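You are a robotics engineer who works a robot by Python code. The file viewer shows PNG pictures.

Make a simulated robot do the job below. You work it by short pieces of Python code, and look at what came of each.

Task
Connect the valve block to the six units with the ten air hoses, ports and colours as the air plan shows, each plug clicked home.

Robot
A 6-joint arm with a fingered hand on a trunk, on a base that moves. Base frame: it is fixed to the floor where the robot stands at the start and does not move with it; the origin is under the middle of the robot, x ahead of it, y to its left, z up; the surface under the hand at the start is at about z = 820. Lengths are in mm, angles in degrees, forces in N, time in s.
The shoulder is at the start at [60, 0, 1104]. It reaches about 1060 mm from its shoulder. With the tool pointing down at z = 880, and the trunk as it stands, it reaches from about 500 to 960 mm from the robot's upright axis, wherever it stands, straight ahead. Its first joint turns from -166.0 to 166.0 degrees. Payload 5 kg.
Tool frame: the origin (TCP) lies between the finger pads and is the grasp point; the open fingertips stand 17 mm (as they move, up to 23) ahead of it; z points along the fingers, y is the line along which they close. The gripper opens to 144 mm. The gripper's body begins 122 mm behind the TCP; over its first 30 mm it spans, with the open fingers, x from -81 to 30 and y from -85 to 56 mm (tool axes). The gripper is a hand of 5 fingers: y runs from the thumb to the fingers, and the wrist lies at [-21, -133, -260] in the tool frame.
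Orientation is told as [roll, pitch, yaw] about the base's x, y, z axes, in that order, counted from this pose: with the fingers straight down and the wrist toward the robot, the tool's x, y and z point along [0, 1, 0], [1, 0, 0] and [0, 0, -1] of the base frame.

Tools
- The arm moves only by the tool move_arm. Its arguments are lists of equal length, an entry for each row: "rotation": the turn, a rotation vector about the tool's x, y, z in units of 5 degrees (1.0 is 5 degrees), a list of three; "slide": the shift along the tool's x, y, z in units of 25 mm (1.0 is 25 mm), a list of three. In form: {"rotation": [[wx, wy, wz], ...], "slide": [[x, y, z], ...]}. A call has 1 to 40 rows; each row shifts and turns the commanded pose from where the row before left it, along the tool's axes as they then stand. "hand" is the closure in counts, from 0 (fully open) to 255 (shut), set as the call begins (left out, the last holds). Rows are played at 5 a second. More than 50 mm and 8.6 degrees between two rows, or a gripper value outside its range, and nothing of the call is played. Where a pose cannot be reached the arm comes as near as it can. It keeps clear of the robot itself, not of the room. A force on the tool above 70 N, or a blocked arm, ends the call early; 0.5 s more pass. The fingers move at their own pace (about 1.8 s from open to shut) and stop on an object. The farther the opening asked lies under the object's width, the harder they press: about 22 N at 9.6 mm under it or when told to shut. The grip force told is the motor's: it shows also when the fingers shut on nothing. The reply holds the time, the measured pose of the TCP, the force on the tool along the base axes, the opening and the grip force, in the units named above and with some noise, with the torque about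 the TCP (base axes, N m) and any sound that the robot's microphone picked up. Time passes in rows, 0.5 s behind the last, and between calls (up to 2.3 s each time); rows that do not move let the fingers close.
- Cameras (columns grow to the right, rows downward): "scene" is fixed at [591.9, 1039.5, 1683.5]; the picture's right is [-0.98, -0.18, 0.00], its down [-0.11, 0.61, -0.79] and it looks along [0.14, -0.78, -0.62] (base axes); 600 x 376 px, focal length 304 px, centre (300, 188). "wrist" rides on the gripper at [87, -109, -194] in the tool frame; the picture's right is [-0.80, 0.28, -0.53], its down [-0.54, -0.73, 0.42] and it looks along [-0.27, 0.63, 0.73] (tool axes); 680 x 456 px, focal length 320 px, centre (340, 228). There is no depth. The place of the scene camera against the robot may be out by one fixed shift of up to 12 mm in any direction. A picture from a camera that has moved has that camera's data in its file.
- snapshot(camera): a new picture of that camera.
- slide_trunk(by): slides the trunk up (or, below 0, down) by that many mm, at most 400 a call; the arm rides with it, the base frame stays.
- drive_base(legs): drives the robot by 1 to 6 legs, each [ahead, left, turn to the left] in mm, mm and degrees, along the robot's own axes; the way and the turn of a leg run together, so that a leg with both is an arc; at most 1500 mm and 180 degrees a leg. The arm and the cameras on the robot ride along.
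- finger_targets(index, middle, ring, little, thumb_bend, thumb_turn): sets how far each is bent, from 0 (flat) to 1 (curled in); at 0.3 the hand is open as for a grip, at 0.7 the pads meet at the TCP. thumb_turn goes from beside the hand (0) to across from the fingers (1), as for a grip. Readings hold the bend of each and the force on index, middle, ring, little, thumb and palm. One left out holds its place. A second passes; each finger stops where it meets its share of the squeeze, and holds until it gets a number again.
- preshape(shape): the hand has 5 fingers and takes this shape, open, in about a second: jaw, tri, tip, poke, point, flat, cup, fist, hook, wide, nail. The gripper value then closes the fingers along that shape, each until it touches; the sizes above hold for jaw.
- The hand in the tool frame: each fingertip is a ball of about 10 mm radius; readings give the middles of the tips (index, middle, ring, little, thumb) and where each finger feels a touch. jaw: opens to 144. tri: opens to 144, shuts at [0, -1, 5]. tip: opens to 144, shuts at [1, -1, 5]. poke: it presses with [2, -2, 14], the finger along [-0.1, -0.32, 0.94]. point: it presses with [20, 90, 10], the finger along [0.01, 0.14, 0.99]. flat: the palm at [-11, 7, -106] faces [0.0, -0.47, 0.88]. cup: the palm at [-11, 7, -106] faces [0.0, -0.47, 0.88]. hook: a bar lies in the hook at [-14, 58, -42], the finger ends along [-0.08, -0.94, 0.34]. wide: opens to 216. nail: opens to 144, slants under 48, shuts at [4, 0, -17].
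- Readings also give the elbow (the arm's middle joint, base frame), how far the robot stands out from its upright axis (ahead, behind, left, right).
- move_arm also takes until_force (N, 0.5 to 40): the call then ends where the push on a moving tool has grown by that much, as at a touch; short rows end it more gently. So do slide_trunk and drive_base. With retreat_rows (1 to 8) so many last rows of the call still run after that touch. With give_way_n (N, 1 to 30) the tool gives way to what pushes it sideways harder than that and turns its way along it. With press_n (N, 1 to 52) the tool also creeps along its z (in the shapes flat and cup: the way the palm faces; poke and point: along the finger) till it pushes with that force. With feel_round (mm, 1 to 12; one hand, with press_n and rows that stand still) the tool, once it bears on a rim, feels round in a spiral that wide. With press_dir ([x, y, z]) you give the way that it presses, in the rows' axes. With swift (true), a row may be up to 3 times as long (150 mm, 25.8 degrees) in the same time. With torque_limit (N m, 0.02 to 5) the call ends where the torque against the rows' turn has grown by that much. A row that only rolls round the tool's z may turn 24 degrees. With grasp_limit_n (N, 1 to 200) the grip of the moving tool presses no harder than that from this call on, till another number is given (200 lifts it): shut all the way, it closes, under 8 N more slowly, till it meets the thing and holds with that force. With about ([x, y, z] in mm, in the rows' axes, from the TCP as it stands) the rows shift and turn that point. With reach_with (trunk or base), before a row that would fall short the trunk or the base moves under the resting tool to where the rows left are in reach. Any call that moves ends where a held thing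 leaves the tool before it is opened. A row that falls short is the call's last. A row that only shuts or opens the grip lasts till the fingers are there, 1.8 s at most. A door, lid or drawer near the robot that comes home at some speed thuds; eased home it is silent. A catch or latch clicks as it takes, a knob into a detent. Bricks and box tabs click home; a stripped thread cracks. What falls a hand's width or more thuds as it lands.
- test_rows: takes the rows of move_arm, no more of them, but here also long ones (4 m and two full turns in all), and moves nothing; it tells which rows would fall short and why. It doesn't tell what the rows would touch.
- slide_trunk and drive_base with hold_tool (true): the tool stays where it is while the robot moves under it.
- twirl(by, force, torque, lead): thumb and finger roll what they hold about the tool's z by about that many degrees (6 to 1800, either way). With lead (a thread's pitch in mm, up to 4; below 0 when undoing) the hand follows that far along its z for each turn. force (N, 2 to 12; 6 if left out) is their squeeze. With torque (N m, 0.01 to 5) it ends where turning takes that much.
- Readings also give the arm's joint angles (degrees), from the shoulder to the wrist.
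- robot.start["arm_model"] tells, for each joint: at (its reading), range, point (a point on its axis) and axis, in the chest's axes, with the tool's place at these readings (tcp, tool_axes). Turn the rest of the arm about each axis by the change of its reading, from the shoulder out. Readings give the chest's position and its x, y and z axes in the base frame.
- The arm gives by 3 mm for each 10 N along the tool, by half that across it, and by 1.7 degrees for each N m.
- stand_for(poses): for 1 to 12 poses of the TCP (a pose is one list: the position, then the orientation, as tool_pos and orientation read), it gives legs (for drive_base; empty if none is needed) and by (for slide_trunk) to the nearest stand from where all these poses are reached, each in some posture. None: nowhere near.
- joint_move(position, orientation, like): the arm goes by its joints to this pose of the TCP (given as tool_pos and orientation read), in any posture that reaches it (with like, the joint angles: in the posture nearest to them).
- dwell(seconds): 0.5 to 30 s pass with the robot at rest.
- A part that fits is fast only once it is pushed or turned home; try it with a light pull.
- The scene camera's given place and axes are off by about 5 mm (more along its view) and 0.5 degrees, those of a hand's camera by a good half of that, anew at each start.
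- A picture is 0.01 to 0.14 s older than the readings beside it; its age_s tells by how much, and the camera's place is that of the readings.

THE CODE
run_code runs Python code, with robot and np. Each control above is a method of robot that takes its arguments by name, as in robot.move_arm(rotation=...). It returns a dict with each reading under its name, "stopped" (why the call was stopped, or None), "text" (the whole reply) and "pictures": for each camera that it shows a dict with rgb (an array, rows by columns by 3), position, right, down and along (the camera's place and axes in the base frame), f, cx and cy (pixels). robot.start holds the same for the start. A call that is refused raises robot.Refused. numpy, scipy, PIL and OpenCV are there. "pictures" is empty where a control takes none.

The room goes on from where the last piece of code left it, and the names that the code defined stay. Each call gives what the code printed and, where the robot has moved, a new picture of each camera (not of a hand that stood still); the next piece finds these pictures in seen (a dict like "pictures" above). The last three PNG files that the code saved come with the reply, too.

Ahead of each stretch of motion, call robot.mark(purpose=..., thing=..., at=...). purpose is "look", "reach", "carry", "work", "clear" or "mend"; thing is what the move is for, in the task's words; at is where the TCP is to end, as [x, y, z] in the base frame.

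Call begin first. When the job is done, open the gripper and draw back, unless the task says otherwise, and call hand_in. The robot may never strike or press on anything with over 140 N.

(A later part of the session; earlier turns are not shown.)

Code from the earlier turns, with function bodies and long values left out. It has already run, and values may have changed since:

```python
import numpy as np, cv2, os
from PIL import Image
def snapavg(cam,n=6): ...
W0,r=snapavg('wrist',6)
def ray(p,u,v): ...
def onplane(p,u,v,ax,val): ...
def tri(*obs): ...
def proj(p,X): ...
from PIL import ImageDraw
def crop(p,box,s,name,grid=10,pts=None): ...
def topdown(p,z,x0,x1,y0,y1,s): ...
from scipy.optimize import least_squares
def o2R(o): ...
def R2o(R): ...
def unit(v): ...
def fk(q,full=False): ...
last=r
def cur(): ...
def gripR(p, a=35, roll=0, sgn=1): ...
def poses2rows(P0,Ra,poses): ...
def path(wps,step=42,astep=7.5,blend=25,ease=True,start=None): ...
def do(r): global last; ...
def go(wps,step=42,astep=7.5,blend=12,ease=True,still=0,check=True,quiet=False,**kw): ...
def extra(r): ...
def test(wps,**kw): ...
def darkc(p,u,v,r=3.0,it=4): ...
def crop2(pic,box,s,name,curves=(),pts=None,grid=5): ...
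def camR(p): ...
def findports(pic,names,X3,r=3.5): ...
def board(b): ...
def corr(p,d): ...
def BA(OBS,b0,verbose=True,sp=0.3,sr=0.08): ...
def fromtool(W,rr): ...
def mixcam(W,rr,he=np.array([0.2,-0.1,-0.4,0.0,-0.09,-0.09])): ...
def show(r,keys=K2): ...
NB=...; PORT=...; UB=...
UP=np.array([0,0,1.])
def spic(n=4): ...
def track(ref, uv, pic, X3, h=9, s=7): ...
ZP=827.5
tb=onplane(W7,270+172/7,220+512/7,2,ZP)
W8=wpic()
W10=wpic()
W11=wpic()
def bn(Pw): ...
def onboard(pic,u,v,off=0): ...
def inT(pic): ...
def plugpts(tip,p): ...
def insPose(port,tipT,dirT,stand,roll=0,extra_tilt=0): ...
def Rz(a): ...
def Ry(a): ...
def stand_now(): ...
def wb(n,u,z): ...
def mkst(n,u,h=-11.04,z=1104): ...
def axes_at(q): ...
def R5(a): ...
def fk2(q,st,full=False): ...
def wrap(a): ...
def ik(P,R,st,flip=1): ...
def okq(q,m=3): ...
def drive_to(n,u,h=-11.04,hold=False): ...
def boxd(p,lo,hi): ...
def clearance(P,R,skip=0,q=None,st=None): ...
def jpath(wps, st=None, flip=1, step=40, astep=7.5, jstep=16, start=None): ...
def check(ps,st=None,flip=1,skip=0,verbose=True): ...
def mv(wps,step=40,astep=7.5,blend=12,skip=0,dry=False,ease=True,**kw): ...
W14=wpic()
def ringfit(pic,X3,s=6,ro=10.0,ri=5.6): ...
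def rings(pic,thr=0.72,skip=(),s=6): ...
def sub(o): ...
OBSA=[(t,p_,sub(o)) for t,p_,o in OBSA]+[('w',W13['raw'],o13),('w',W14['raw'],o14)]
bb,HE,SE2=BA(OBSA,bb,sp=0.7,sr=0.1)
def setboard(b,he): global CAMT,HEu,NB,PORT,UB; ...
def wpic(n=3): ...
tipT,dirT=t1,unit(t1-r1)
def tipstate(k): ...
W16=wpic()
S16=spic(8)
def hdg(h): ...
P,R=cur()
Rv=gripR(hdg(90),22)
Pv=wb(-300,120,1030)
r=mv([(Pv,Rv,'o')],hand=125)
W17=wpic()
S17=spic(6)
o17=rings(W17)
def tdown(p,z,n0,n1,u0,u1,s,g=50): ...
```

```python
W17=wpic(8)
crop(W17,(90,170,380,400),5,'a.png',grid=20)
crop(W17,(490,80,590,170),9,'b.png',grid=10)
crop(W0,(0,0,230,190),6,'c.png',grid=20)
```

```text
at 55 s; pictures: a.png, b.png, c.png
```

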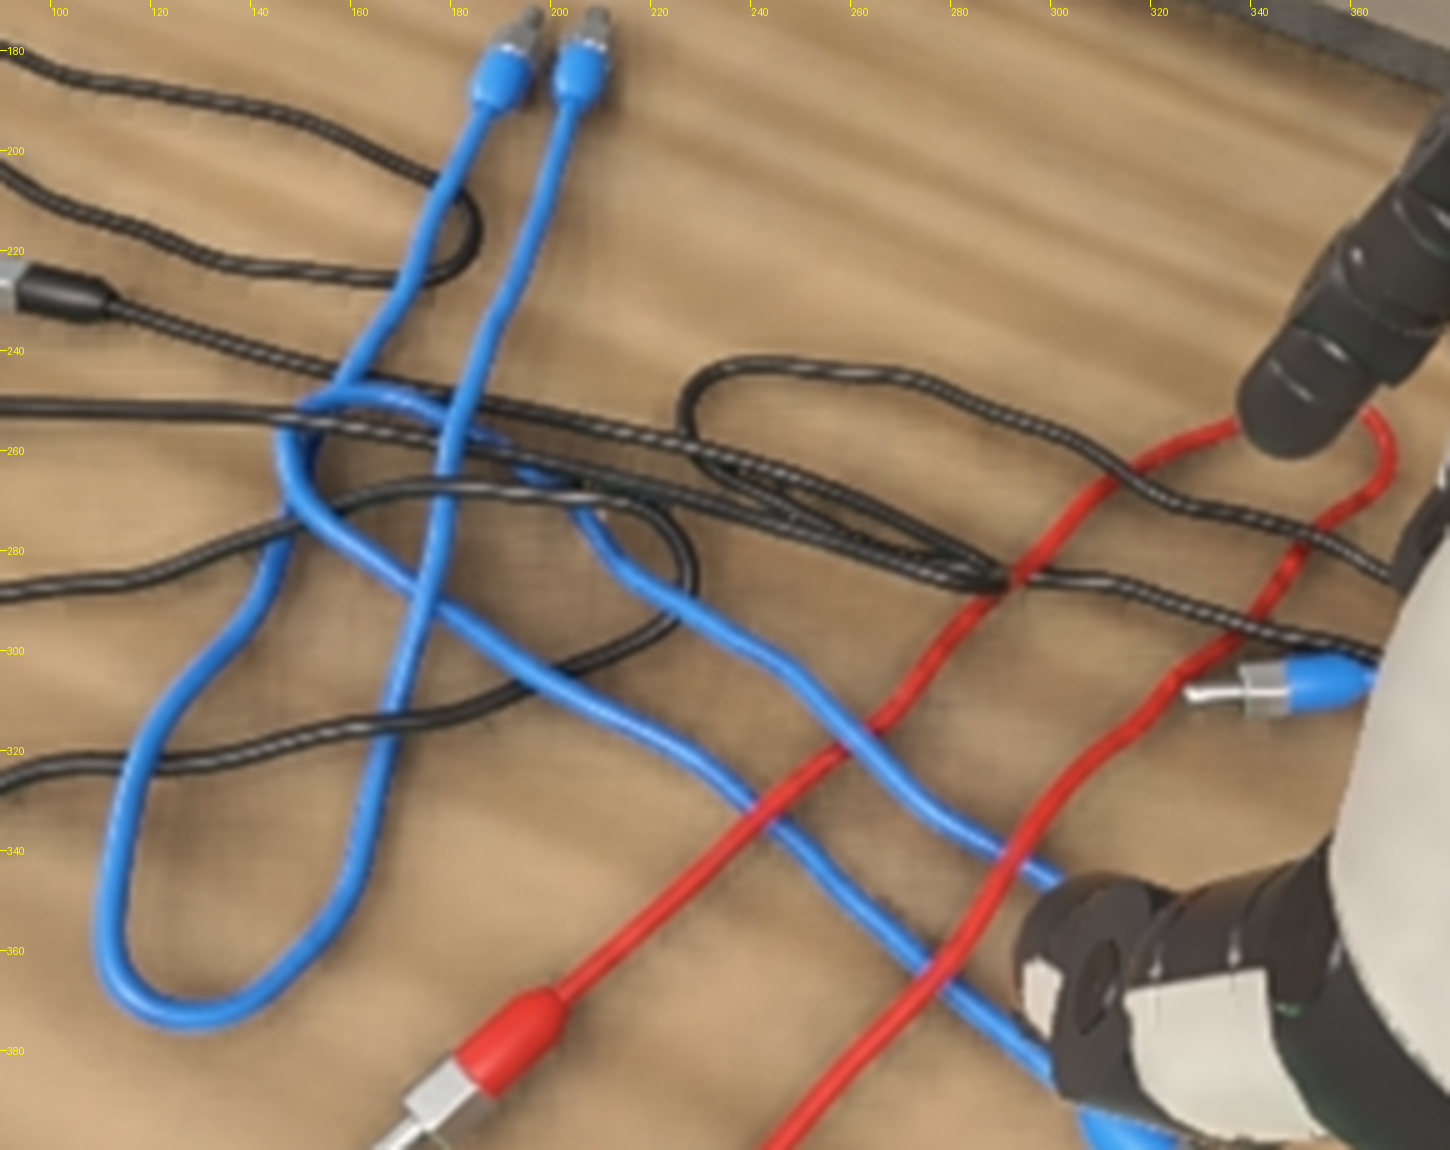

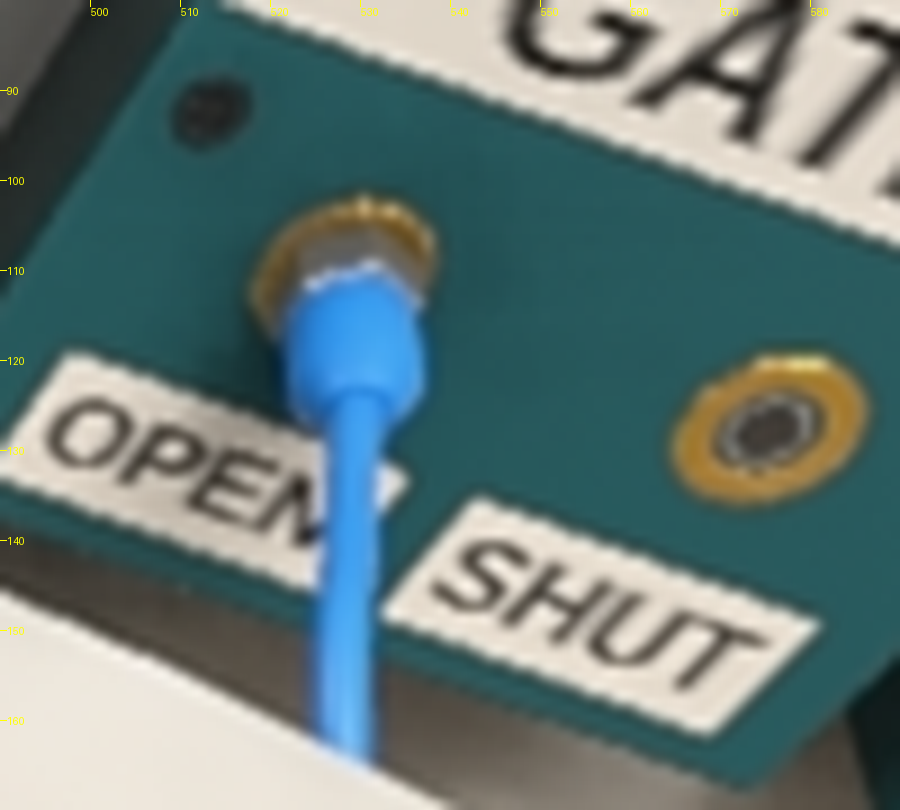

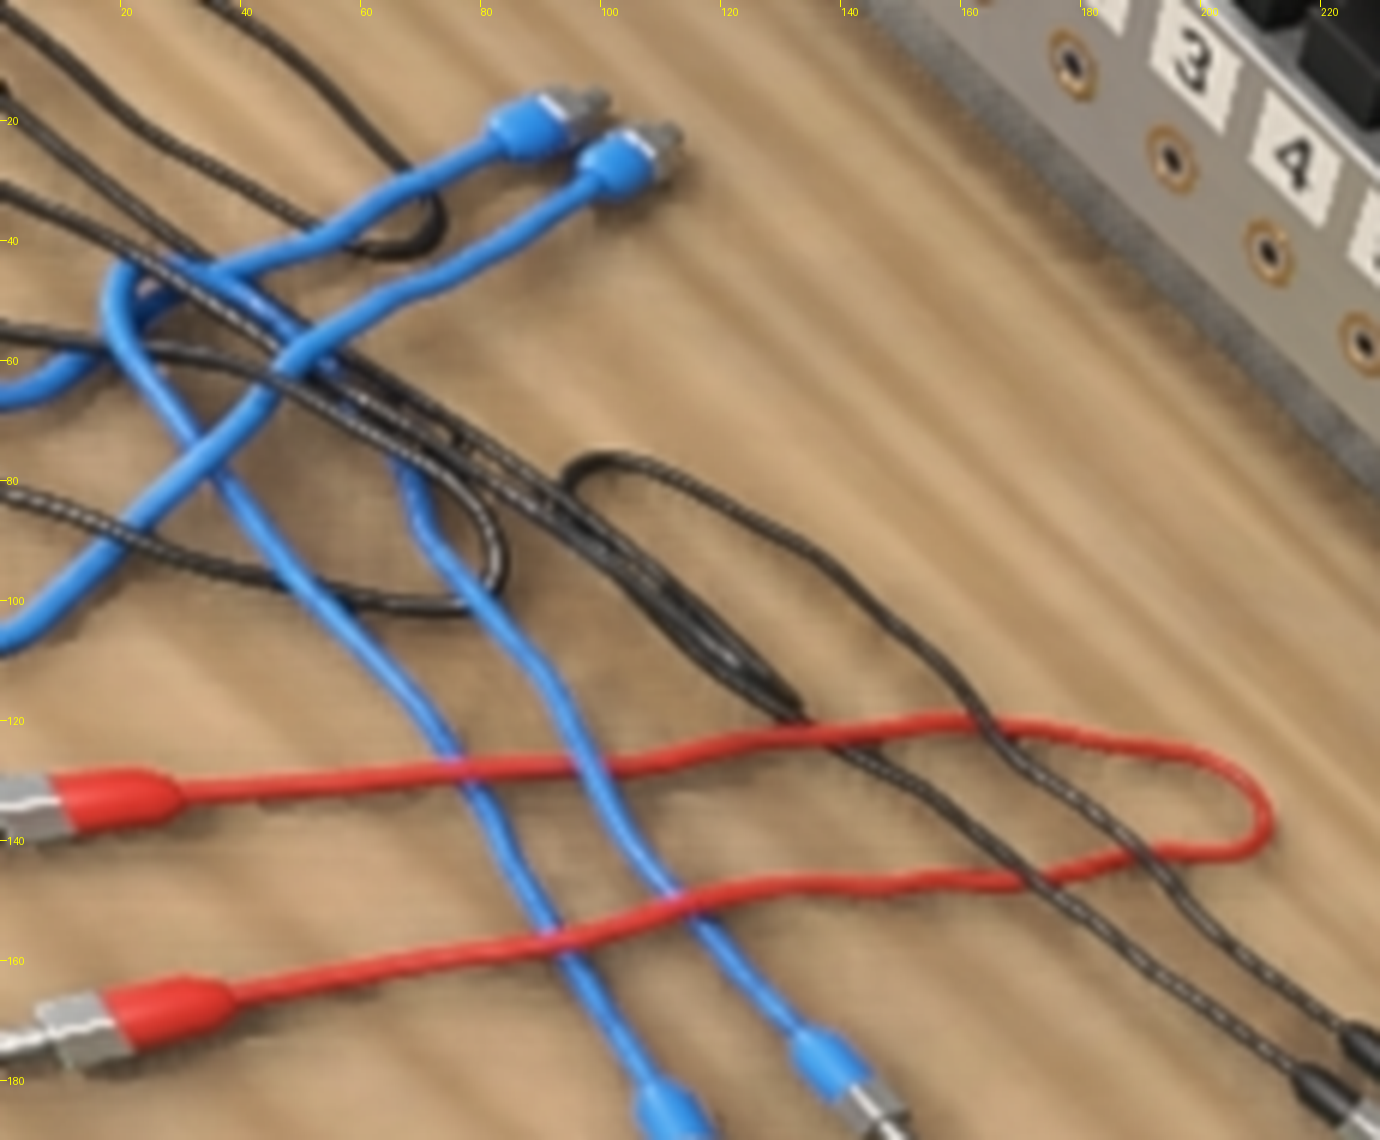

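```python
OBSA.append(('w',W17['raw'],o17))
bb,HE,SE2=BA(OBSA,bb,verbose=False,sp=0.7,sr=0.1); setboard(bb,HE); SE=SE2; print(bb,HE)
print({k:round(bn(v)[1]) for k,v in PORT.items()})
for s_ in (stand_now(),mkst(-820,340),mkst(-820,340,z=1170),mkst(-820,440,z=1170)):
    print('stand',bn(s_[0]))
    for k,roll in(('v1',30),('v2',30),('v4',30),('vIN',-45),('reg',15),('doO',15),('grS',25)):
        T_,R_=insPose(PORT[k],np.array([40,-1,0]),dirT,-21,roll,1); q=ik(T_,R_,s_); print('  ',k,roll,q,clearance(T_,R_,2,q,s_))
    for nm,n_,u_,h in(('B3',-90,376,15),('K2f',-229,450,95),('K2n',-275,460,115),('K3f',-380,495,130),('K3n',-420,480,125),('R1',-355,232,160),('R2',-385,178,160),('B2n',-332,92,-107),('B2f',-284,85,-95)):
        R_=gripR(hdg(h),20); q=ik(wb(n_,u_,816),R_,s_); print('  ',nm,q,clearance(wb(n_,u_,816),R_,2,q,s_))
```

```text
[ 911.49 -132.41  916.25   -0.19   41.91   -0.04  154.63  552.86  453.13  393.58  293.41  233.74  133.94   74.03  -25.85  -85.91 -180.73] [ 0.31 -0.3  -0.89 -0.01 -0.15 -0.16]
{'vIN': 377, 'v1': 335, 'v2': 293, 'v3': 251, 'v4': 210, 'v5': 168, 'v6': 126, 'v7': 84, 'v8': 42, 'v9': 0, 'reg': 553, 'doO': 453, 'doS': 394, 'grO': 293, 'grS': 234, 'chO': 134, 'chS': 74, 'gaO': -26, 'gaS': -86, 'noz': -181}
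stand [-820.3   242.24 1103.6 ]
   v1 30 [ -8.22  43.57   0.    73.18 -28.63  60.83  97.34] (np.float64(6.9), ('block', 3))
   v2 30 [ -4.56  42.8    0.    74.48 -27.39  59.39  93.85] (np.float64(6.9), ('block', 3))
   v4 30 [  2.82  42.64   0.    74.76 -24.94  57.82  85.96] (np.float64(6.9), ('block', 3))
   vIN -45 None (np.float64(9.9), ('block', 3))
   reg 15 None (np.float64(6.9), ('units', 3))
   doO 15 [-23.42  49.9    0.    41.7  -58.38 103.05  89.81] (np.float64(6.9), ('units', 3))
   grS 25 [ -1.37  35.85   0.    63.83 -36.96  80.3   80.7 ] (np.float64(6.9), ('units', 3))
   B3 [-24.02  44.28   0.    93.37 -74.26  55.53 134.91] (np.float64(7.3), ('table', 3))
   K2f [ -12.31   27.16    0.    125.81  133.28   19.87 -126.59] (np.float64(7.3), ('table', 3))
   K2n [  -8.87   26.98    0.    126.16   96.18   30.56 -115.01] (np.float64(7.3), ('table', 3))
   K3f [ -13.69   21.69    0.    136.09   91.82   36.56 -124.06] (np.float64(7.3), ('table', 3))
   K3n [ -13.97   16.71    0.    145.37  104.56   36.05 -132.85] (np.float64(7.3), ('table', 3))
   R1 [  20.28   34.67    0.    111.61   22.47   72.94 -134.33] (np.float64(7.3), ('table', 3))
   R2 [  27.46   34.12    0.    112.66   17.23   75.66 -139.  ] (np.float64(7.3), ('table', 3))
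   B2n [  8.01  45.98   0.    90.14 -41.79 101.53 168.86] (np.float64(7.3), ('table', 3))
   B2f [  5.35  49.58   0.    83.3  -48.73 103.73 160.6 ] (np.float64(7.3), ('table', 3))
stand [-820.  340. 1104.]
   v1 30 [  0.41  42.47   0.    75.11 -25.73  58.05  88.75] (np.float64(6.9), ('block', 3))
   v2 30 [  4.1   42.77   0.    74.61 -24.52  57.64  84.59] (np.float64(6.9), ('block', 3))
   v4 30 [ 11.35  44.74   0.    71.24 -22.32  58.22  75.73] (np.float64(6.9), ('block', 3))
   vIN -45 [ -24.59   71.74    0.     51.35 -117.8   117.84   96.22] (np.float64(9.9), ('block', 3))
   reg 15 [-23.51  50.05   0.    41.51 -58.45 103.2   89.86] (np.float64(6.9), ('units', 3))
   doO 15 [-15.71  41.17   0.    56.42 -53.3   91.45  90.57] (np.float64(6.9), ('units', 3))
   grS 25 [  7.27  36.89   0.    62.23 -34.22  78.58  72.22] (np.float64(6.9), ('units', 3))
   B3 [-14.58  40.54   0.   100.54 -79.3   47.21 137.77] (np.float64(7.3), ('table', 3))
   K2f [   1.29   26.33    0.    127.48  111.06   26.03 -119.14] (np.float64(7.3), ('table', 3))
   K2n [   4.74   26.7     0.    126.78   81.35   37.65 -116.  ] (np.float64(7.3), ('table', 3))
   K3f [   2.19   20.87    0.    137.75   75.8    43.49 -126.67] (np.float64(7.3), ('table', 3))
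   K3n [   4.87   16.1     0.    146.64   83.7    42.66 -133.3 ] (np.float64(7.3), ('table', 3))
   R1 [  30.19   39.18    0.    103.13   12.41   81.27 -139.43] (np.float64(7.3), ('table', 3))
   R2 [  36.75   39.72    0.    102.1     7.11   84.6  -143.95] (np.float64(7.3), ('table', 3))
   B2n [ 17.12  48.76   0.    84.92 -48.12 102.75 161.48] (np.float64(7.3), ('table', 3))
   B2f [ 14.18  51.92   0.    78.91 -53.97 103.47 153.87] (np.float64(7.3), ('table', 3))
stand [-820.  340. 1170.]
   v1 30 [  0.41  47.53   0.    76.44 -24.64  50.57  92.61] (np.float64(6.9), ('block', 3))
   v2 30 [  4.1   47.8    0.    75.95 -23.33  50.15  88.28] (np.float64(6.9), ('block', 3))
   v4 30 [ 11.35  49.65   0.    72.62 -20.85  50.77  79.02] (np.float64(6.9), ('block', 3))
   vIN -45 [ -24.59   80.35    0.     44.8  -117.25  117.2    98.6 ] (np.float64(9.9), ('block', 3))
   reg 15 [-23.51  50.24   0.    50.35 -54.36  92.42  98.63] (np.float64(6.9), ('units', 3))
   doO 15 [-15.71  42.72   0.    63.1  -50.79  82.05  98.08] (np.float64(6.9), ('units', 3))
   grS 25 [  7.27  38.67   0.    68.64 -31.76  68.72  77.59] (np.float64(6.9), ('units', 3))
   B3 [-14.58  48.52   0.    98.37 -85.25  44.9  147.  ] (np.float64(7.3), ('table', 3))
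   K2f [   1.29   36.69    0.    125.1   123.9    31.37 -136.2 ] (np.float64(7.3), ('table', 3))
   K2n [   4.74   36.97    0.    124.41   93.17   38.8  -130.74] (np.float64(7.3), ('table', 3))
   K3f [   2.19   32.86    0.    135.12   87.77   44.1  -142.14] (np.float64(7.3), ('table', 3))
   K3n [   4.87   30.1     0.    143.66   96.91   45.33 -151.66] (np.float64(7.3), ('table', 3))
   R1 [  30.19   47.31    0.    100.96   16.1    75.29 -141.16] (np.float64(7.3), ('table', 3))
   R2 [  36.75   47.79    0.     99.93   10.64   78.33 -145.01] (np.float64(7.3), ('table', 3))
   B2n [ 17.12  56.05   0.    82.64 -45.43  96.29 165.76] (np.float64(7.3), ('table', 3))
   B2f [ 14.18  59.05   0.    76.53 -51.49  97.52 158.31] (np.float64(7.3), ('table', 3))
stand [-820.  440. 1170.]
   v1 30 [  9.15  48.9    0.    73.98 -21.57  50.36  81.92] (np.float64(6.9), ('block', 3))
   v2 30 [ 12.71  50.22   0.    71.59 -20.42  51.14  77.17] (np.float64(6.9), ('block', 3))
   v4 30 [ 19.52  54.37   0.    64.08 -18.68  54.44  67.49] (np.float64(6.9), ('block', 3))
   vIN -45 [ -16.87   73.05    0.     59.6  -116.57  106.85  110.32] (np.float64(9.9), ('block', 3))
   reg 15 [-15.69  42.7    0.    63.12 -50.79  82.03  98.07] (np.float64(6.9), ('units', 3))
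   doO 15 [ -7.24  38.9    0.    69.38 -47.99  74.7   94.07] (np.float64(6.9), ('units', 3))
   grS 25 [ 15.72  42.65   0.    62.1  -29.35  69.8   67.35] (np.float64(6.9), ('units', 3))
   B3 [ -4.09  46.94   0.   101.75 -93.14  38.04 150.  ] (np.float64(7.3), ('table', 3))
   K2f [  14.97   37.73    0.    122.55  103.38   34.84 -129.56] (np.float64(7.3), ('table', 3))
   K2n [  18.07   38.45    0.    120.85   75.78   43.82 -127.89] (np.float64(7.3), ('table', 3))
   K3f [  18.01   33.93    0.    132.16   68.9    48.26 -140.37] (np.float64(7.3), ('table', 3))
   K3n [  23.03   31.27    0.    139.8    74.69   47.69 -147.71] (np.float64(7.3), ('table', 3))
   R1 [  38.57   53.3     0.     88.31    5.61   85.56 -145.22] (np.float64(7.3), ('table', 3))
   R2 [  44.34   54.88    0.     85.05    0.23   89.69 -149.33] (np.float64(7.3), ('table', 3))
   B2n [ 25.54  60.97   0.    72.66 -52.18 100.18 156.84] (np.float64(7.3), ('table', 3))
   B2f [ 22.49  63.72   0.    67.14 -57.24  99.96 149.71] (np.float64(7.3), ('table', 3))
at 55 s; pictures: none, as the robot has not moved
```

```python
from scipy.optimize import minimize
from scipy.ndimage import map_coordinates, gaussian_filter
SHP=np.array([3.15,7.7,7.3,17.0,28.5,46,52])  # stem r, hex r, boot r, stations
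def outline(pic,tip,p,shp=None):
    rs,rh,rb,s1,s2,s3,s4=SHP if shp is None else shp
    p=unit(p); v=tip-25*p-pic['position']; a=unit(np.cross(p,v)); b=unit(np.cross(a,p)); b=b if b@v<0 else -b
    pts=[];nrm=[];w=[]
    for sg in(1,-1):
        for s in np.linspace(2,s1-3.5,7): pts.append(tip-p*s+sg*a*rs);nrm.append(sg*a);w.append(1)
        for s in np.linspace(s1+1.5,s2-1,5): pts.append(tip-p*s+sg*a*rh);nrm.append(sg*a);w.append(.6)
        for s in np.linspace(s2+1.5,s3-1,8): pts.append(tip-p*s+sg*a*rb);nrm.append(sg*a);w.append(1)
        for t in(.3,.5,.7): pts.append(tip-p*(s3+(s4-s3)*t)+sg*a*(rb+(3-rb)*t));nrm.append(unit(sg*a-.7*p));w.append(1)
        pts.append(tip-p*s1+sg*a*6.2+b*(4.5 if p@v>0 else 0)*0);nrm.append(p);w.append(1)
        for t in(0,.4): pts.append(tip+sg*a*rs*t+(b if p@v>0 else -b)*rs*.7);nrm.append(p);w.append(1.5)
    for t in(-.3,0,.3): pts.append(tip-p*s2+rb*(a*t+b*np.sqrt(1-t*t)));nrm.append(p);w.append(1.5)
    pts=np.array(pts);nrm=np.array(nrm); uv=proj(pic,pts); ax=unit(proj(pic,tip)-proj(pic,tip-40*p)); d=proj(pic,pts+nrm*.5)-uv
    return uv,d/np.linalg.norm(d,axis=1)[:,None],np.array(w)
def labs(pic):
    L=cv2.cvtColor(pic['rgb'],cv2.COLOR_RGB2LAB).astype(float)*[0.35,1,1]
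    return {s:[gaussian_filter(L[...,c],s) for c in range(3)] for s in(0.5,1.5)}
def edgescore(pic,L,tip,p,sig,mask=None,shp=None):
    uv,d,w=outline(pic,tip,p,shp); h=0.9 if sig<1 else 1.8
    A=uv+d*h-.5;B=uv-d*h-.5
    g=np.sqrt(sum((map_coordinates(c,[A[:,1],A[:,0]],order=1,mode='nearest')-map_coordinates(c,[B[:,1],B[:,0]],order=1,mode='nearest'))**2 for c in L[sig]))
    if mask is not None: w=w*map_coordinates(mask,[uv[:,1],uv[:,0]],order=1,mode='nearest')
    return (np.sqrt(g+1)*w).sum()/len(w)
def fitplug(pic,n,u,h,z=None,rng=5,name='a.png',quiet=False):
    z=z or ZP; L=labs(pic)
    def pose(x): p=hdg(x[2]); return wb(x[0],x[1],z)+26*p,p      # x: middle of the plug, heading
    c=[(edgescore(pic,L,*pose([n+a,u+b,h+k]),1.5),n+a,u+b,h+k) for a in np.arange(-rng,rng+.1,2.5) for b in np.arange(-rng,rng+.1,2.5) for k in(-8,0,8)]
    c.sort(reverse=True); best=None
    for c0 in c[:4]:
        x=np.array(c0[1:])
        for sig in(1.5,.5):
            s=minimize(lambda x:-edgescore(pic,L,*pose(x),sig),x,method='Nelder-Mead',options={'initial_simplex':np.vstack([x,x+np.diag([1,1,3])]),'xatol':.05,'fatol':1e-3}); x=s.x
        if best is None or s.fun<best[0]: best=(s.fun,x)
    tip,p=pose(best[1])
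    if not quiet: print('plug middle n,u,heading',best[1].round(1),'score',round(-best[0],2))
    if name:
        c=proj(pic,tip-26*p); crop2(pic,(c[0]-60,c[1]-50,c[0]+60,c[1]+50),6,name,plugpts(tip,p),grid=10)
    return tip,p
ZP=827.5
t_,p_=fitplug(W8,*bn(tb-26*unit([.28,.96,0]))[:2],85)
L=labs(W8); s=minimize(lambda x:-edgescore(W8,L,t_,p_,.5,shp=x),SHP,method='Nelder-Mead',options={'initial_simplex':np.vstack([SHP,SHP+np.eye(7)*.4])}); print(s.x,s.fun)
fitplug(W17,-366,238,160,name='b.png'); fitplug(W17,-86,378,15,name='c.png')
```

```text
plug middle n,u,heading [-295.8  -99.3   86.1] score 4.33
[ 1.13  7.83  7.22 15.23 28.23 46.26 52.3 ] -4.754157164529689
plug middle n,u,heading [-367.3  237.1  155.9] score 4.49
plug middle n,u,heading [-86.4 375.4  19.7] score 4.38
at 55 s; pictures: a.png, b.png, c.png
```

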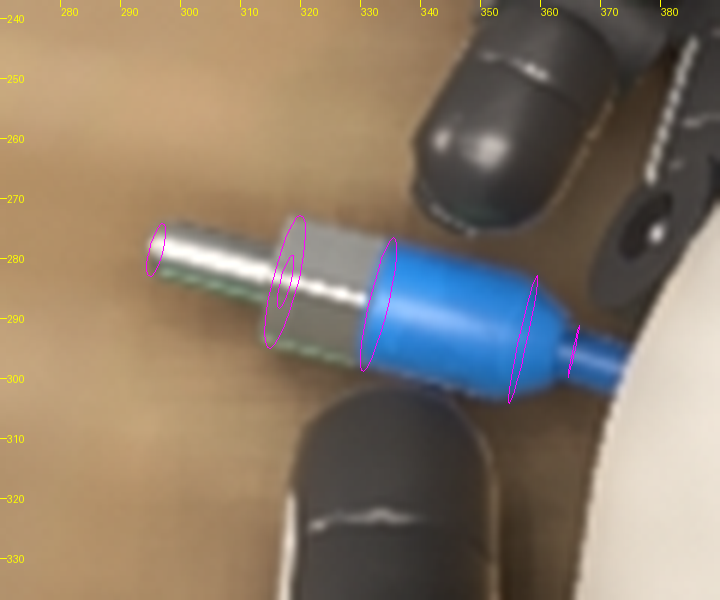

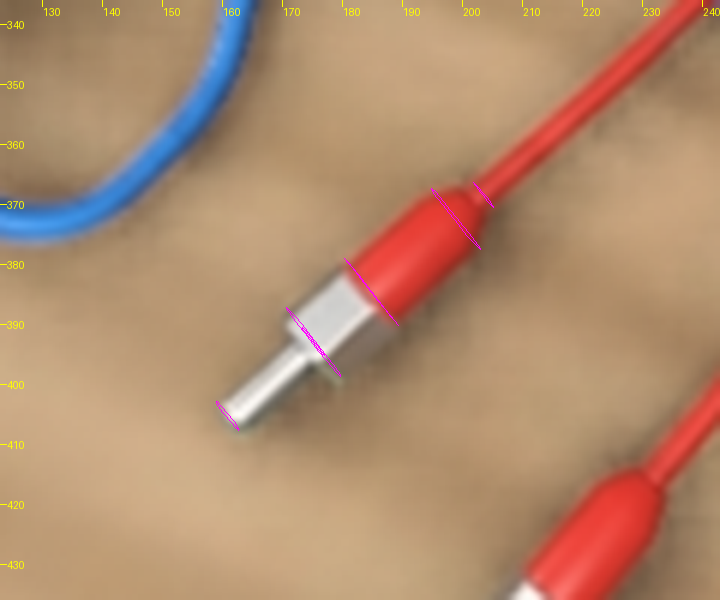

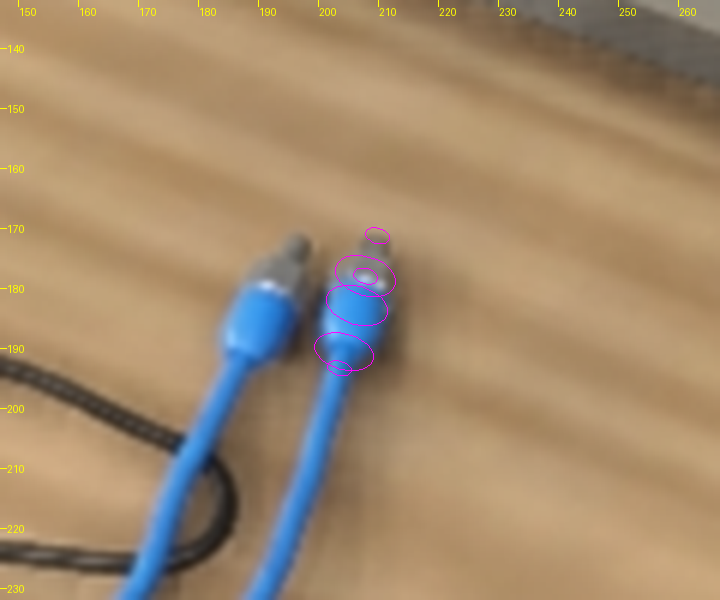

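```python
SHP=np.array([3.15,7.7,7.3,16.2,28.3,46,52])
def plugpts(tip,p):
    p=unit(p);a=unit(np.cross(p,[0,0.3,1.]));b=np.cross(p,a);out=[]
    for s,rr in((0.7,3.2),(16.2,3.2),(16.2,8),(28.3,8),(46,7.3),(52,3)):
        th=np.linspace(0,2*np.pi,25); out.append(tip-p*s+rr*(np.outer(np.cos(th),a)+np.outer(np.sin(th),b)))
    return out
robot.mark(purpose='reach',thing='blue hose plug',at=wb(-100,372,816).round().tolist())
r=drive_to(-820,370)
Rg=gripR(hdg(20),20)
r=mv([(wb(-125,345,885),Rg,'o')]); print(r['joint angles'])
W18=wpic(); o18=rings(W18)
tdown(W18,827.5,-330,0,220,560,3.2,g=20).save('b.png')
t_,p_=fitplug(W18,-86,376,20,name='a.png'); t2,p2=fitplug(W18,-96,396,12,name='c.png')
```

```text
clock: 56.4 | tool_pos: [664.6, 167.0, 1031.3] | orientation: [21.9, 0.2, -10.9] | force: [0.0, -0.3, 0.3] | wrist_torque: [-0.02, 0.03, 0.0] | grip_width: 71.7 | gripper_force: 0.1 | finger forces: [0.1, 0.1, 0.0, 0.1, 0.0, 0.1] | fingertips: [[0.5, 46.2, 5.3], [-12.7, -6.1, -66.5], [-35.3, -10.0, -78.8], [-50.6, -11.6, -87.4], [0.1, -47.8, 4.1]]
  base [178.1, 390.4, -11.3] [-818.93  374.88    0.  ] [36.2, 0.3, 0.0, 123.0, 37.8, 56.6, -77.9] 
CHECK True 16 rows; qmin [ -7.   2.   0.  99. -80.  39. -71.] qmax [ 35.  26.   0. 121.  34.  62. 132.] dq 19.0 clear (np.float64(69.8), ('table', 1)) row 15
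clock: 60.7 | tool_pos: [854.9, 228.9, 883.2] | orientation: [19.8, -0.2, -80.7] | force: [-0.1, 0.3, -0.2] | wrist_torque: [-0.01, -0.03, -0.01] | grip_width: 71.7 | gripper_force: 0.0 | finger forces: [0.0, 0.1, 0.0, 0.0, 0.0, 0.1] | fingertips: [[0.5, 46.2, 5.3], [-12.7, -6.1, -66.5], [-35.3, -10.0, -78.8], [-50.6, -11.6, -87.4], [0.1, -47.8, 4.1]]
[-7.4, 25.9, 0.0, 113.2, -80.6, 39.4, 132.1]
    vIN [-3.2  0.8] 0.93    v1 [-2.8  0.8] 0.93    v2 [-2.5  0.5] 0.94    v3 [-2.2  0.5] 0.94    v4 [-2.   0.2] 0.92    v5 [-1.8  0.2] 0.91    v6 [-1.8  0.2] 0.9    v7 [-1.8  0.2] 0.86    v8 [-1.5  0.2] 0.84    v9 [-1.5  0.2] 0.79
plug middle n,u,heading [-85.1 374.3  23.7] score 4.6
plug middle n,u,heading [-98.  393.8  15.2] score 4.75
at 61 s; pictures: scene, wrist, b.png, a.png, c.png
```

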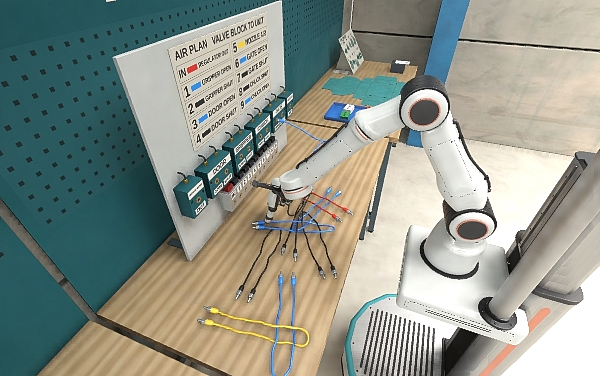

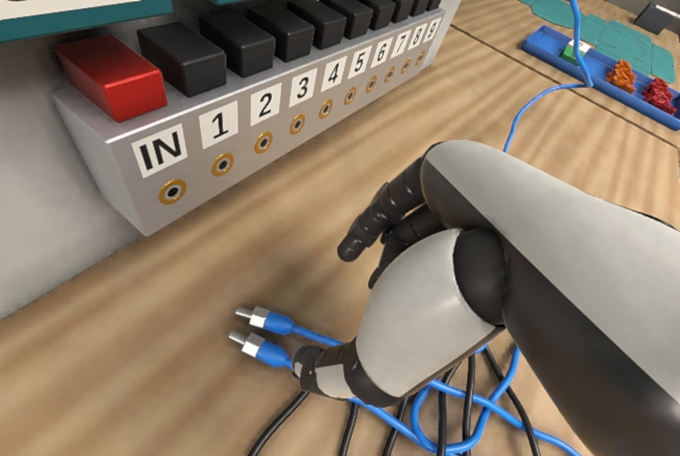

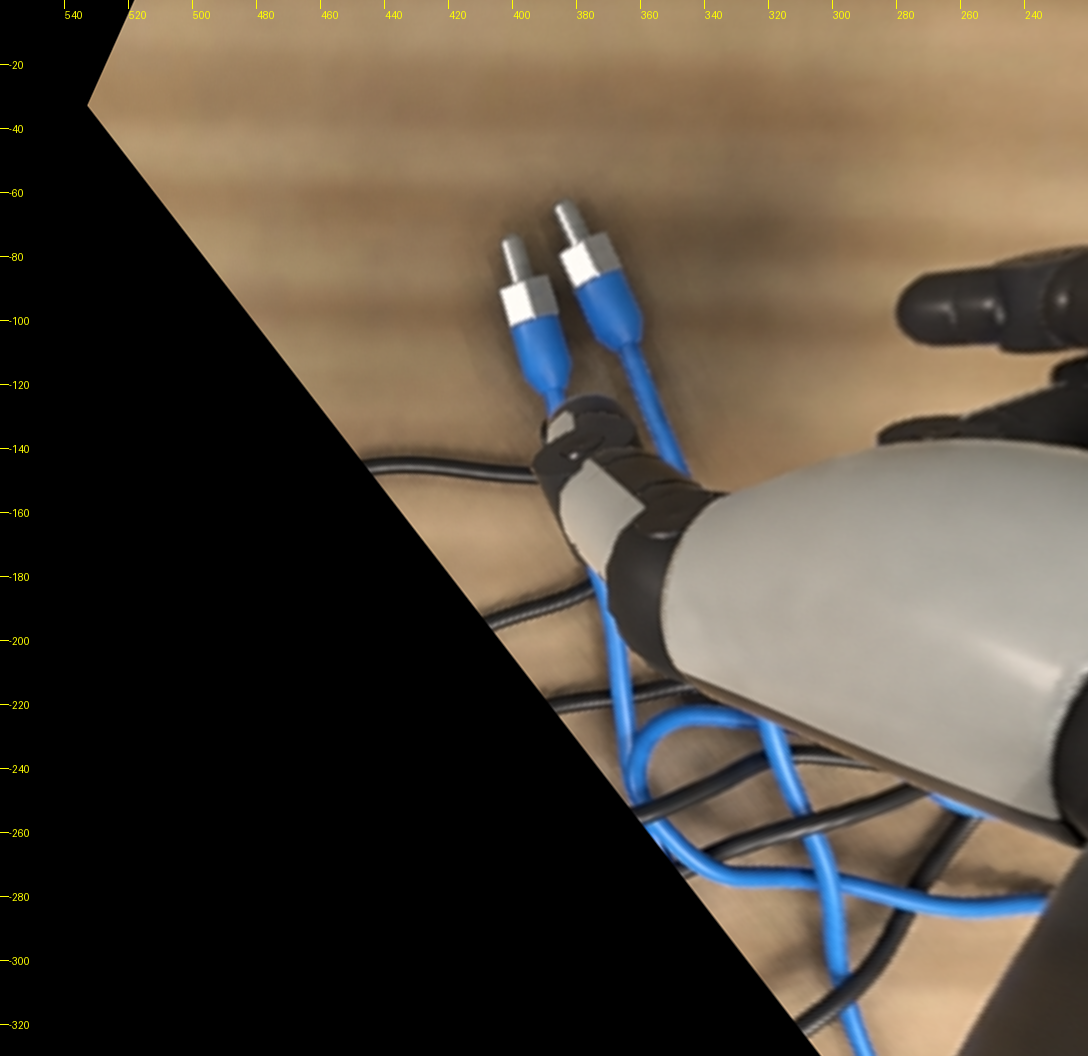

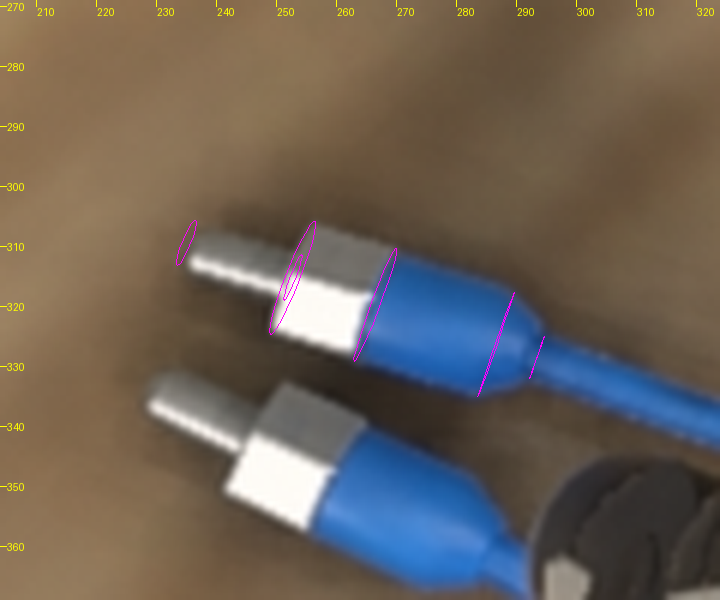

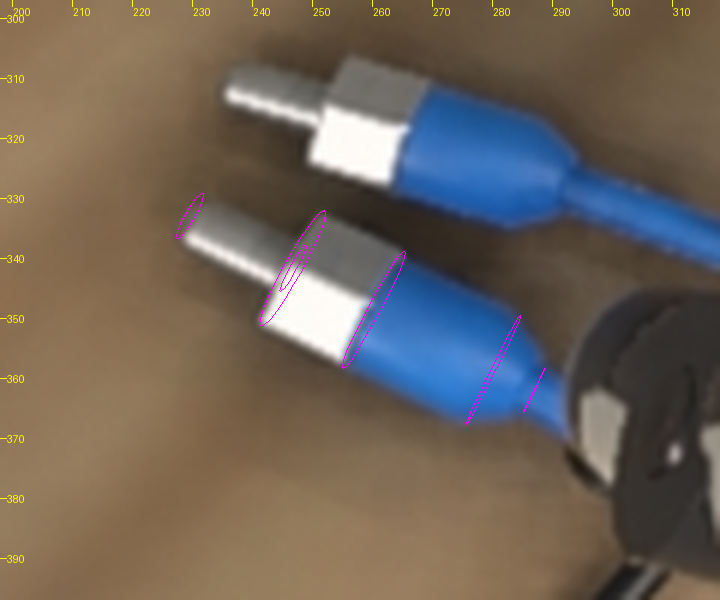

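```python
def locate(pic,o,prior=1.5):
    ks=list(o); X3=np.array([PORT[k] for k in ks]); uv=np.array([o[k] for k in ks]); B=np.array([NB,UB,UP]).T
    s=least_squares(lambda d:np.r_[((proj(pic,X3+B@d)-uv)/.4).ravel(),d/prior],np.zeros(3),loss='soft_l1'); return s.x
print('offset mix',locate(W18,o18),'tool only',locate(corr(fromtool(W18,last),HEu),o18))
def tcp_for(pt_tool,n,u,z,R):
    T=wb(n,u,0)-R@np.array(pt_tool); T[2]=z; return T
TH=(0,-49.5,15); IX=(0,47.5,15)
Ta=tcp_for(TH,-131,372,840,Rg); Tb=tcp_for(TH,-113,436,840,Rg)
r=mv([(Ta+[0,0,14],Rg),(Ta,Rg)],step=16,blend=6)
r=mv([(Tb,Rg)],step=18)
A=22; PINN=np.array([3.6,-1.0,-11.5]); SG=37
Rg=gripR(p_,A); T=t_-SG*p_-Rg@PINN
r=mv([(T+[0,0,24],Rg)],step=12,hand=208,still=2)
W19=wpic(); o19=rings(W19); print(locate(W19,o19))
tdown(W19,827.5,-260,0,260,540,3.2,g=20).save('b.png')
t_,p_=fitplug(W19,-85,374,23,name='a.png')
```

```text
offset mix [ 1.15  1.67 -0.48] tool only [1.19 1.31 0.36]
CHECK True 5 rows; qmin [ -7.  27.   0. 112. -88.  36. 133.] qmax [ -5.  31.   0. 113. -82.  39. 141.] dq 3.0 clear (np.float64(24.8), ('table', 1)) row 4
clock: 62.0 | tool_pos: [855.6, 207.5, 839.6] | orientation: [20.2, 0.0, -80.8] | force: [0.2, 0.0, -0.6] | wrist_torque: [0.02, -0.01, -0.01] | grip_width: 71.7 | gripper_force: 0.1 | finger forces: [0.1, 0.0, 0.0, 0.1, 0.1, 0.0] | fingertips: [[0.5, 46.2, 5.3], [-12.7, -6.1, -66.5], [-35.3, -10.0, -78.8], [-50.6, -11.6, -87.4], [0.1, -47.8, 4.1]]
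CHECK True 5 rows; qmin [-12.  32.   0. 107. -88.  37. 137.] qmax [ -6.  34.   0. 112. -82.  41. 141.] dq 2.0 clear (np.float64(24.5), ('table', 1)) row 0
clock: 63.4 | tool_pos: [886.7, 266.8, 841.6] | orientation: [20.0, 0.0, -81.1] | force: [0.3, 0.6, -0.4] | wrist_torque: [-0.02, 0.05, 0.02] | grip_width: 71.7 | gripper_force: 0.0 | finger forces: [0.0, 0.0, 0.0, 0.0, 0.3, 0.0] | fingertips: [[0.5, 46.2, 5.3], [-12.7, -6.1, -66.5], [-35.3, -10.0, -78.8], [-50.6, -11.6, -87.4], [0.1, -47.8, 4.1]]
CHECK True 3 rows; qmin [-11.  34.   0. 108. -89.  35. 138.] qmax [ -8.  34.   0. 109. -84.  40. 143.] dq 4.0 clear (np.float64(24.2), ('table', 1)) row 2
clock: 65.0 | tool_pos: [889.6, 248.5, 838.7] | orientation: [22.0, 0.1, -77.2] | force: [0.0, -1.1, 0.9] | mean force: [-0.1, 0.07, -0.06] | wrist_torque: [0.0, 0.03, -0.04] | grip_width: 28.6 | gripper_force: 0.1 | finger forces: [0.0, 0.0, 0.0, 0.0, 0.0, 0.0] | fingertips: [[3.9, 22.5, -15.9], [-13.5, -4.7, -67.1], [-35.3, -10.0, -78.8], [-50.6, -11.6, -87.4], [3.3, -26.5, -17.2]]
    vIN [-3.  0.] 0.93    v1 [-2.8  0. ] 0.94    v2 [-2.5  0. ] 0.94    v3 [-2.2  0. ] 0.93    v4 [-2.  0.] 0.92    v5 [-2.  0.] 0.91    v6 [-1.8  0. ] 0.87    v7 [-1.8  0. ] 0.84    v8 [-1.5  0. ] 0.82
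[ 1.41  1.16 -0.38]
plug middle n,u,heading [-84.4 372.9  25.6] score 3.94
at 65 s; pictures: scene, wrist, b.png, a.png
```

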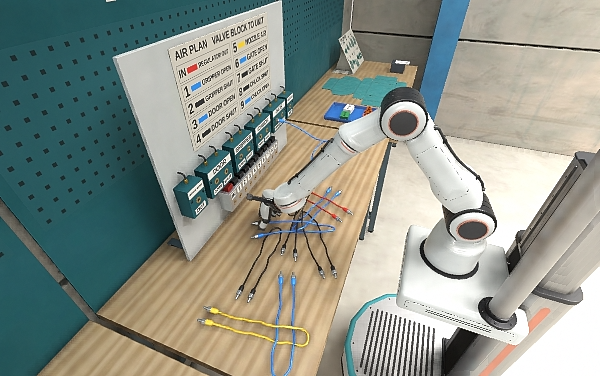

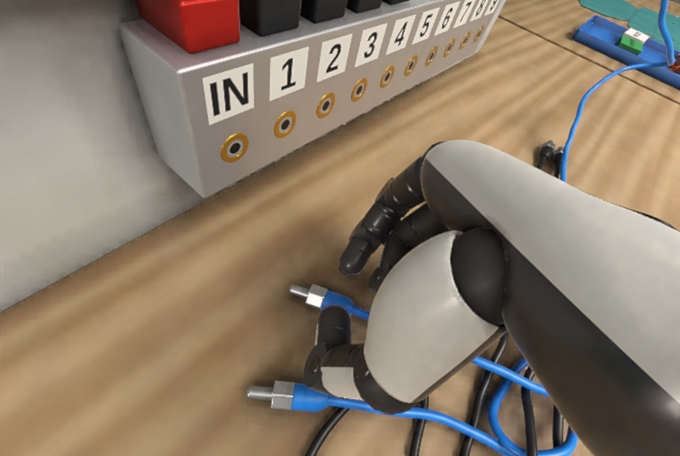

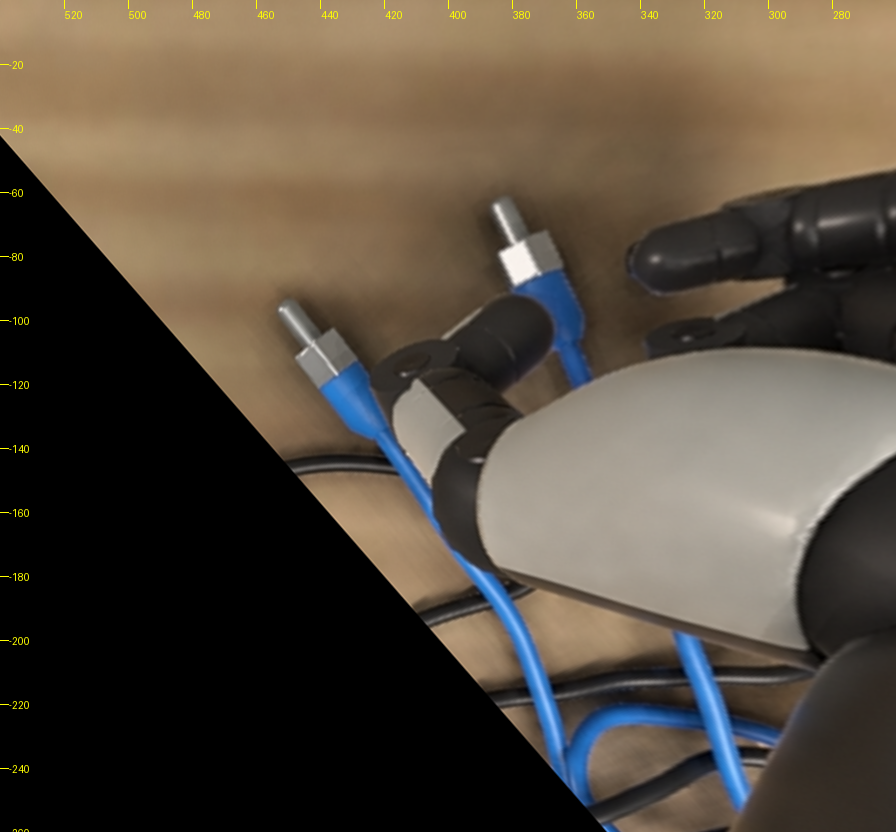

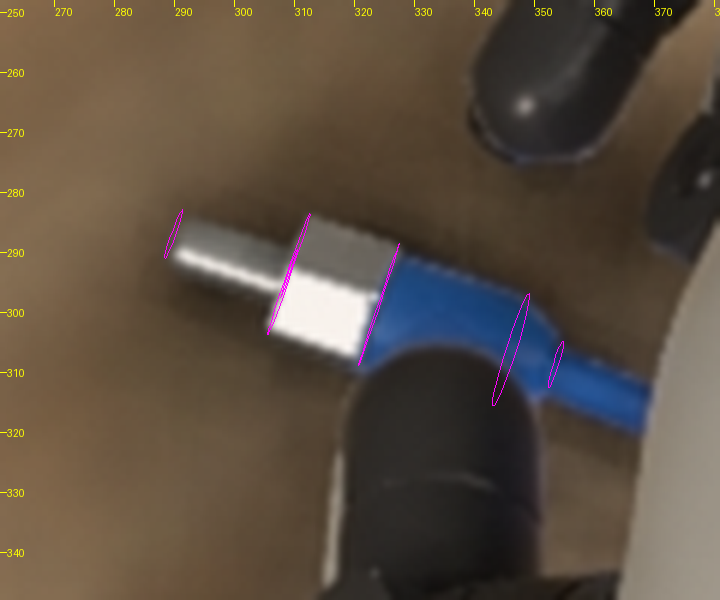

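```python
Z3=[[0,0,0]]
def touchinfo():
    P,R=cur(); print('   touch at',[None if t is None else bn(P+R@np.array(t)).round(0).tolist() for t in last.get('touch',[])])
def descend(tip,p,a=None,sg=None,zt=812,roll=0):
    Rg=gripR(p,a or A,roll); T=tip-(sg or SG)*p-Rg@PINN; P,R=cur()
    T1=T.copy(); T1[2]=max(min(P[2]-5,831),zt+6); T2=T.copy(); T2[2]=zt
    if P[2]>834: go([(T1,Rg)],step=12,blend=0,ease=False,quiet=True); w=[(T2,Rg)]
    else: w=[(T1,Rg),(T2,Rg)]
    r=go(w,step=5,blend=0,ease=False,until_force=3); touchinfo(); return r
def shut():
    r=do(robot.move_arm(rotation=Z3*4,slide=Z3*4,hand=255,press_n=2,press_dir=(cur()[1].T@[0,0,-1.]).tolist())); show(r); touchinfo(); return r
def inhand(pic,x0=(38,0,17),name='a.png',y=-1.0):
    q=inT(pic); L=labs(q)
    def pose(x): return np.array([x[0],y,x[1]]),np.array([np.cos(np.radians(x[2])),0,np.sin(np.radians(x[2]))])
    m=np.ones((456,680),np.uint8); cv2.circle(m,(338,307),18,0,-1); cv2.circle(m,(346,272),15,0,-1); m=m.astype(float)
    def tipfor(sg,a,zc): return (4+sg*np.cos(np.radians(a)),zc+sg*np.sin(np.radians(a)),a)
    c=[(edgescore(q,L,*pose(tipfor(sg,a,zc)),1.5,m),)+tipfor(sg,a,zc) for sg in range(28,47,3) for a in range(-10,41,5) for zc in(-15,-11,-7)]
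    c.sort(reverse=True); best=None
    for c0 in c[:4]:
        x=np.array(c0[1:],float)
        for sig in(1.5,.5):
            s=minimize(lambda x:-edgescore(q,L,*pose(x),sig,m),x,method='Nelder-Mead',options={'initial_simplex':np.vstack([x,x+np.diag([1,1,3])]),'xatol':.05,'fatol':1e-3}); x=s.x
        if best is None or s.fun<best[0]: best=(s.fun,x)
    t,d=pose(best[1]); sg=(t[0]-4)/d[0]; print('in hand: tip',t.round(1),'angle',round(best[1][2],1),'grip at',round(sg,1),'axis z',round(t[2]-sg*d[2],1),'score',round(-best[0],2))
    if name: crop2(q,(270,240,390,330),7,name,plugpts(t,d),grid=10)
    return t,d
_=inhand(W11,name=None); _=inhand(W14,name=None); _=inhand(W10,name=None)
t_,p_=fitplug(W19,-85,374,23,z=829.5,name=None); p_=hdg(22)
r=descend(t_,p_); 
if max(r['finger forces'][1:4])<0.5 and cur()[0][2]<821:
    shut(); P,R=cur()
    robot.mark(purpose='carry',thing='blue hose plug to valve port 1',at=wb(-20,335,905).round().tolist())
    r=go([(P+[0,0,8],R),(P+[0,0,40]-8*NB,R)],step=12,blend=0)
W20=wpic(); tipT,dirT=inhand(W20)
```

```text
in hand: tip [36.2 -1.  -0.8] angle 18.6 grip at 33.9 axis z -11.6 score 2.76
in hand: tip [36.9 -1.  -3. ] angle 11.5 grip at 33.6 axis z -9.7 score 2.96
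in hand: tip [31.7 -1.   8.3] angle 36.6 grip at 34.4 axis z -12.2 score 2.77
plug middle n,u,heading [-84.9 373.8  25.2] score 3.89
clock: 66.9 | tool_pos: [887.2, 250.1, 822.2] | orientation: [21.9, 0.2, -78.8] | force: [-0.8, -0.5, 1.1] | wrist_torque: [0.08, 0.04, -0.01] | grip_width: 26.7 | gripper_force: 0.1 | finger forces: [0.0, 0.0, 0.0, 0.1, 1.5, 0.1] | fingertips: [[3.4, 24.3, -16.4], [-12.6, -4.7, -66.8], [-35.3, -10.0, -78.8], [-51.9, -11.9, -86.9], [2.8, -23.5, -18.7]] | touch: [None, None, None, None, [-4.0, -59.3, -15.1]]
   >> stopped in row 4: the force on the tool changed by as much as was asked; the commanded pose now lies on the row's line, as far along as the tool got
   touch at [None, None, None, None, [-127.0, 422.0, 835.0]]
in hand: tip [37.8 -1.   5.3] angle 27.0 grip at 37.9 axis z -11.9 score 2.85
at 67 s; pictures: scene, wrist, a.png
```

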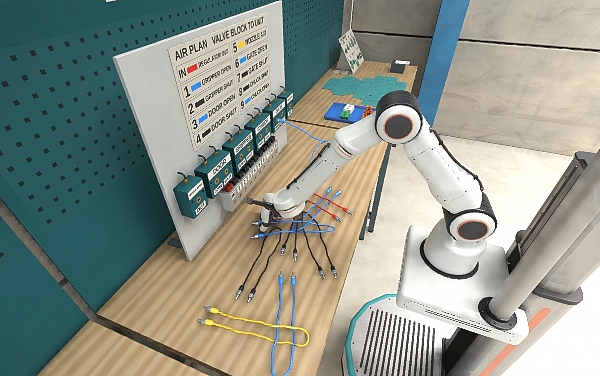

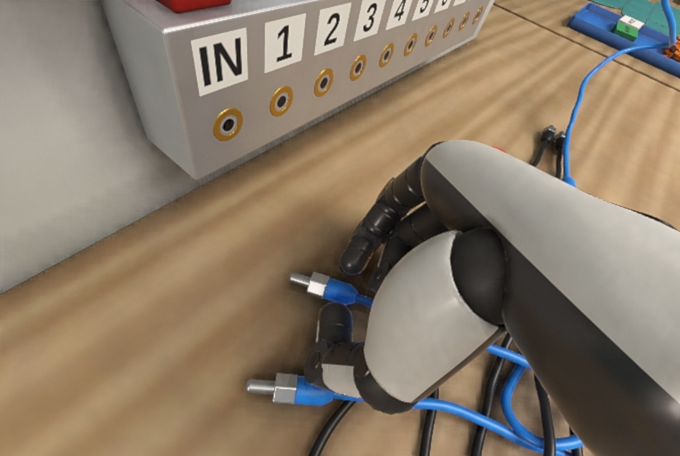

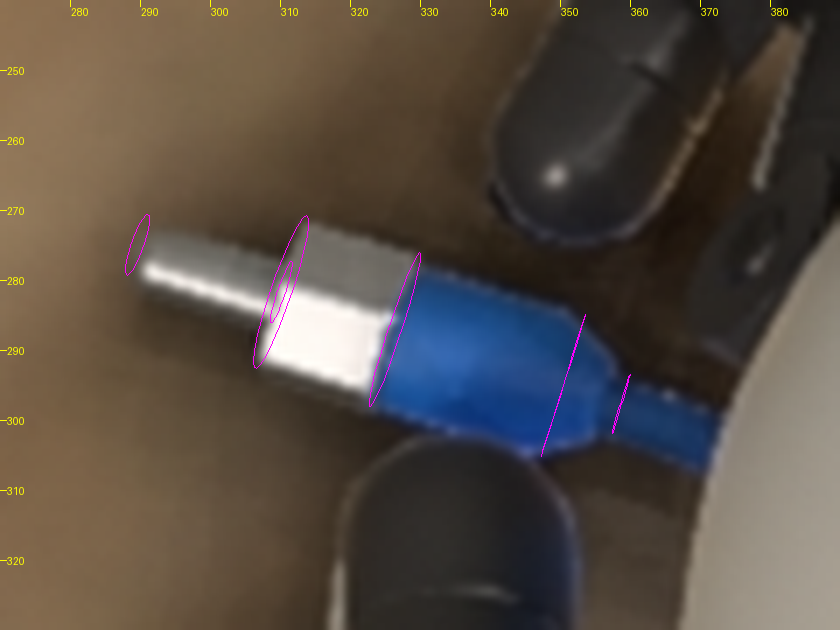

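```python
P,R=cur(); yv=R[:,1]
r=go([(P+3*yv+[0,0,0.5],R)],blend=0,hand=220,still=1)
P,R=cur()
r=go([(P+[0,0,-11],R)],step=3,blend=0,ease=False,until_force=5); touchinfo()
W20=wpic(); crop2(inT(W20),(235,240,395,420),5,'a.png',grid=10)
```

```text
clock: 67.8 | tool_pos: [888.4, 248.1, 823.3] | orientation: [21.8, 0.2, -79.3] | force: [-0.1, -0.4, -0.7] | wrist_torque: [-0.01, 0.02, 0.01] | grip_width: 19.3 | gripper_force: 0.0 | finger forces: [0.1, 0.0, 0.0, 0.0, 0.0, 0.1] | fingertips: [[4.4, 17.5, -17.2], [-11.6, -5.4, -69.0], [-35.0, -10.3, -80.7], [-51.5, -10.9, -89.8], [4.1, -18.1, -19.2]]
clock: 69.7 | tool_pos: [888.2, 248.9, 815.0] | orientation: [21.8, 0.2, -79.3] | force: [-0.1, -1.2, 1.9] | wrist_torque: [-0.01, 0.04, 0.01] | grip_width: 19.7 | gripper_force: 0.1 | finger forces: [0.6, 0.0, 0.0, 0.0, 0.4, 0.1] | fingertips: [[4.0, 19.9, -16.9], [-12.1, -5.2, -67.1], [-35.5, -10.1, -78.6], [-52.5, -10.5, -88.2], [2.8, -20.8, -18.0]] | touch: [[-3.3, 12.6, -8.3], None, None, None, None]
   >> stopped in row 4: the force on the tool changed by as much as was asked; the commanded pose now lies on the row's line, as far along as the tool got
   touch at [[-96.0, 356.0, 821.0], None, None, None, None]
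at 70 s; pictures: scene, wrist, a.png
```

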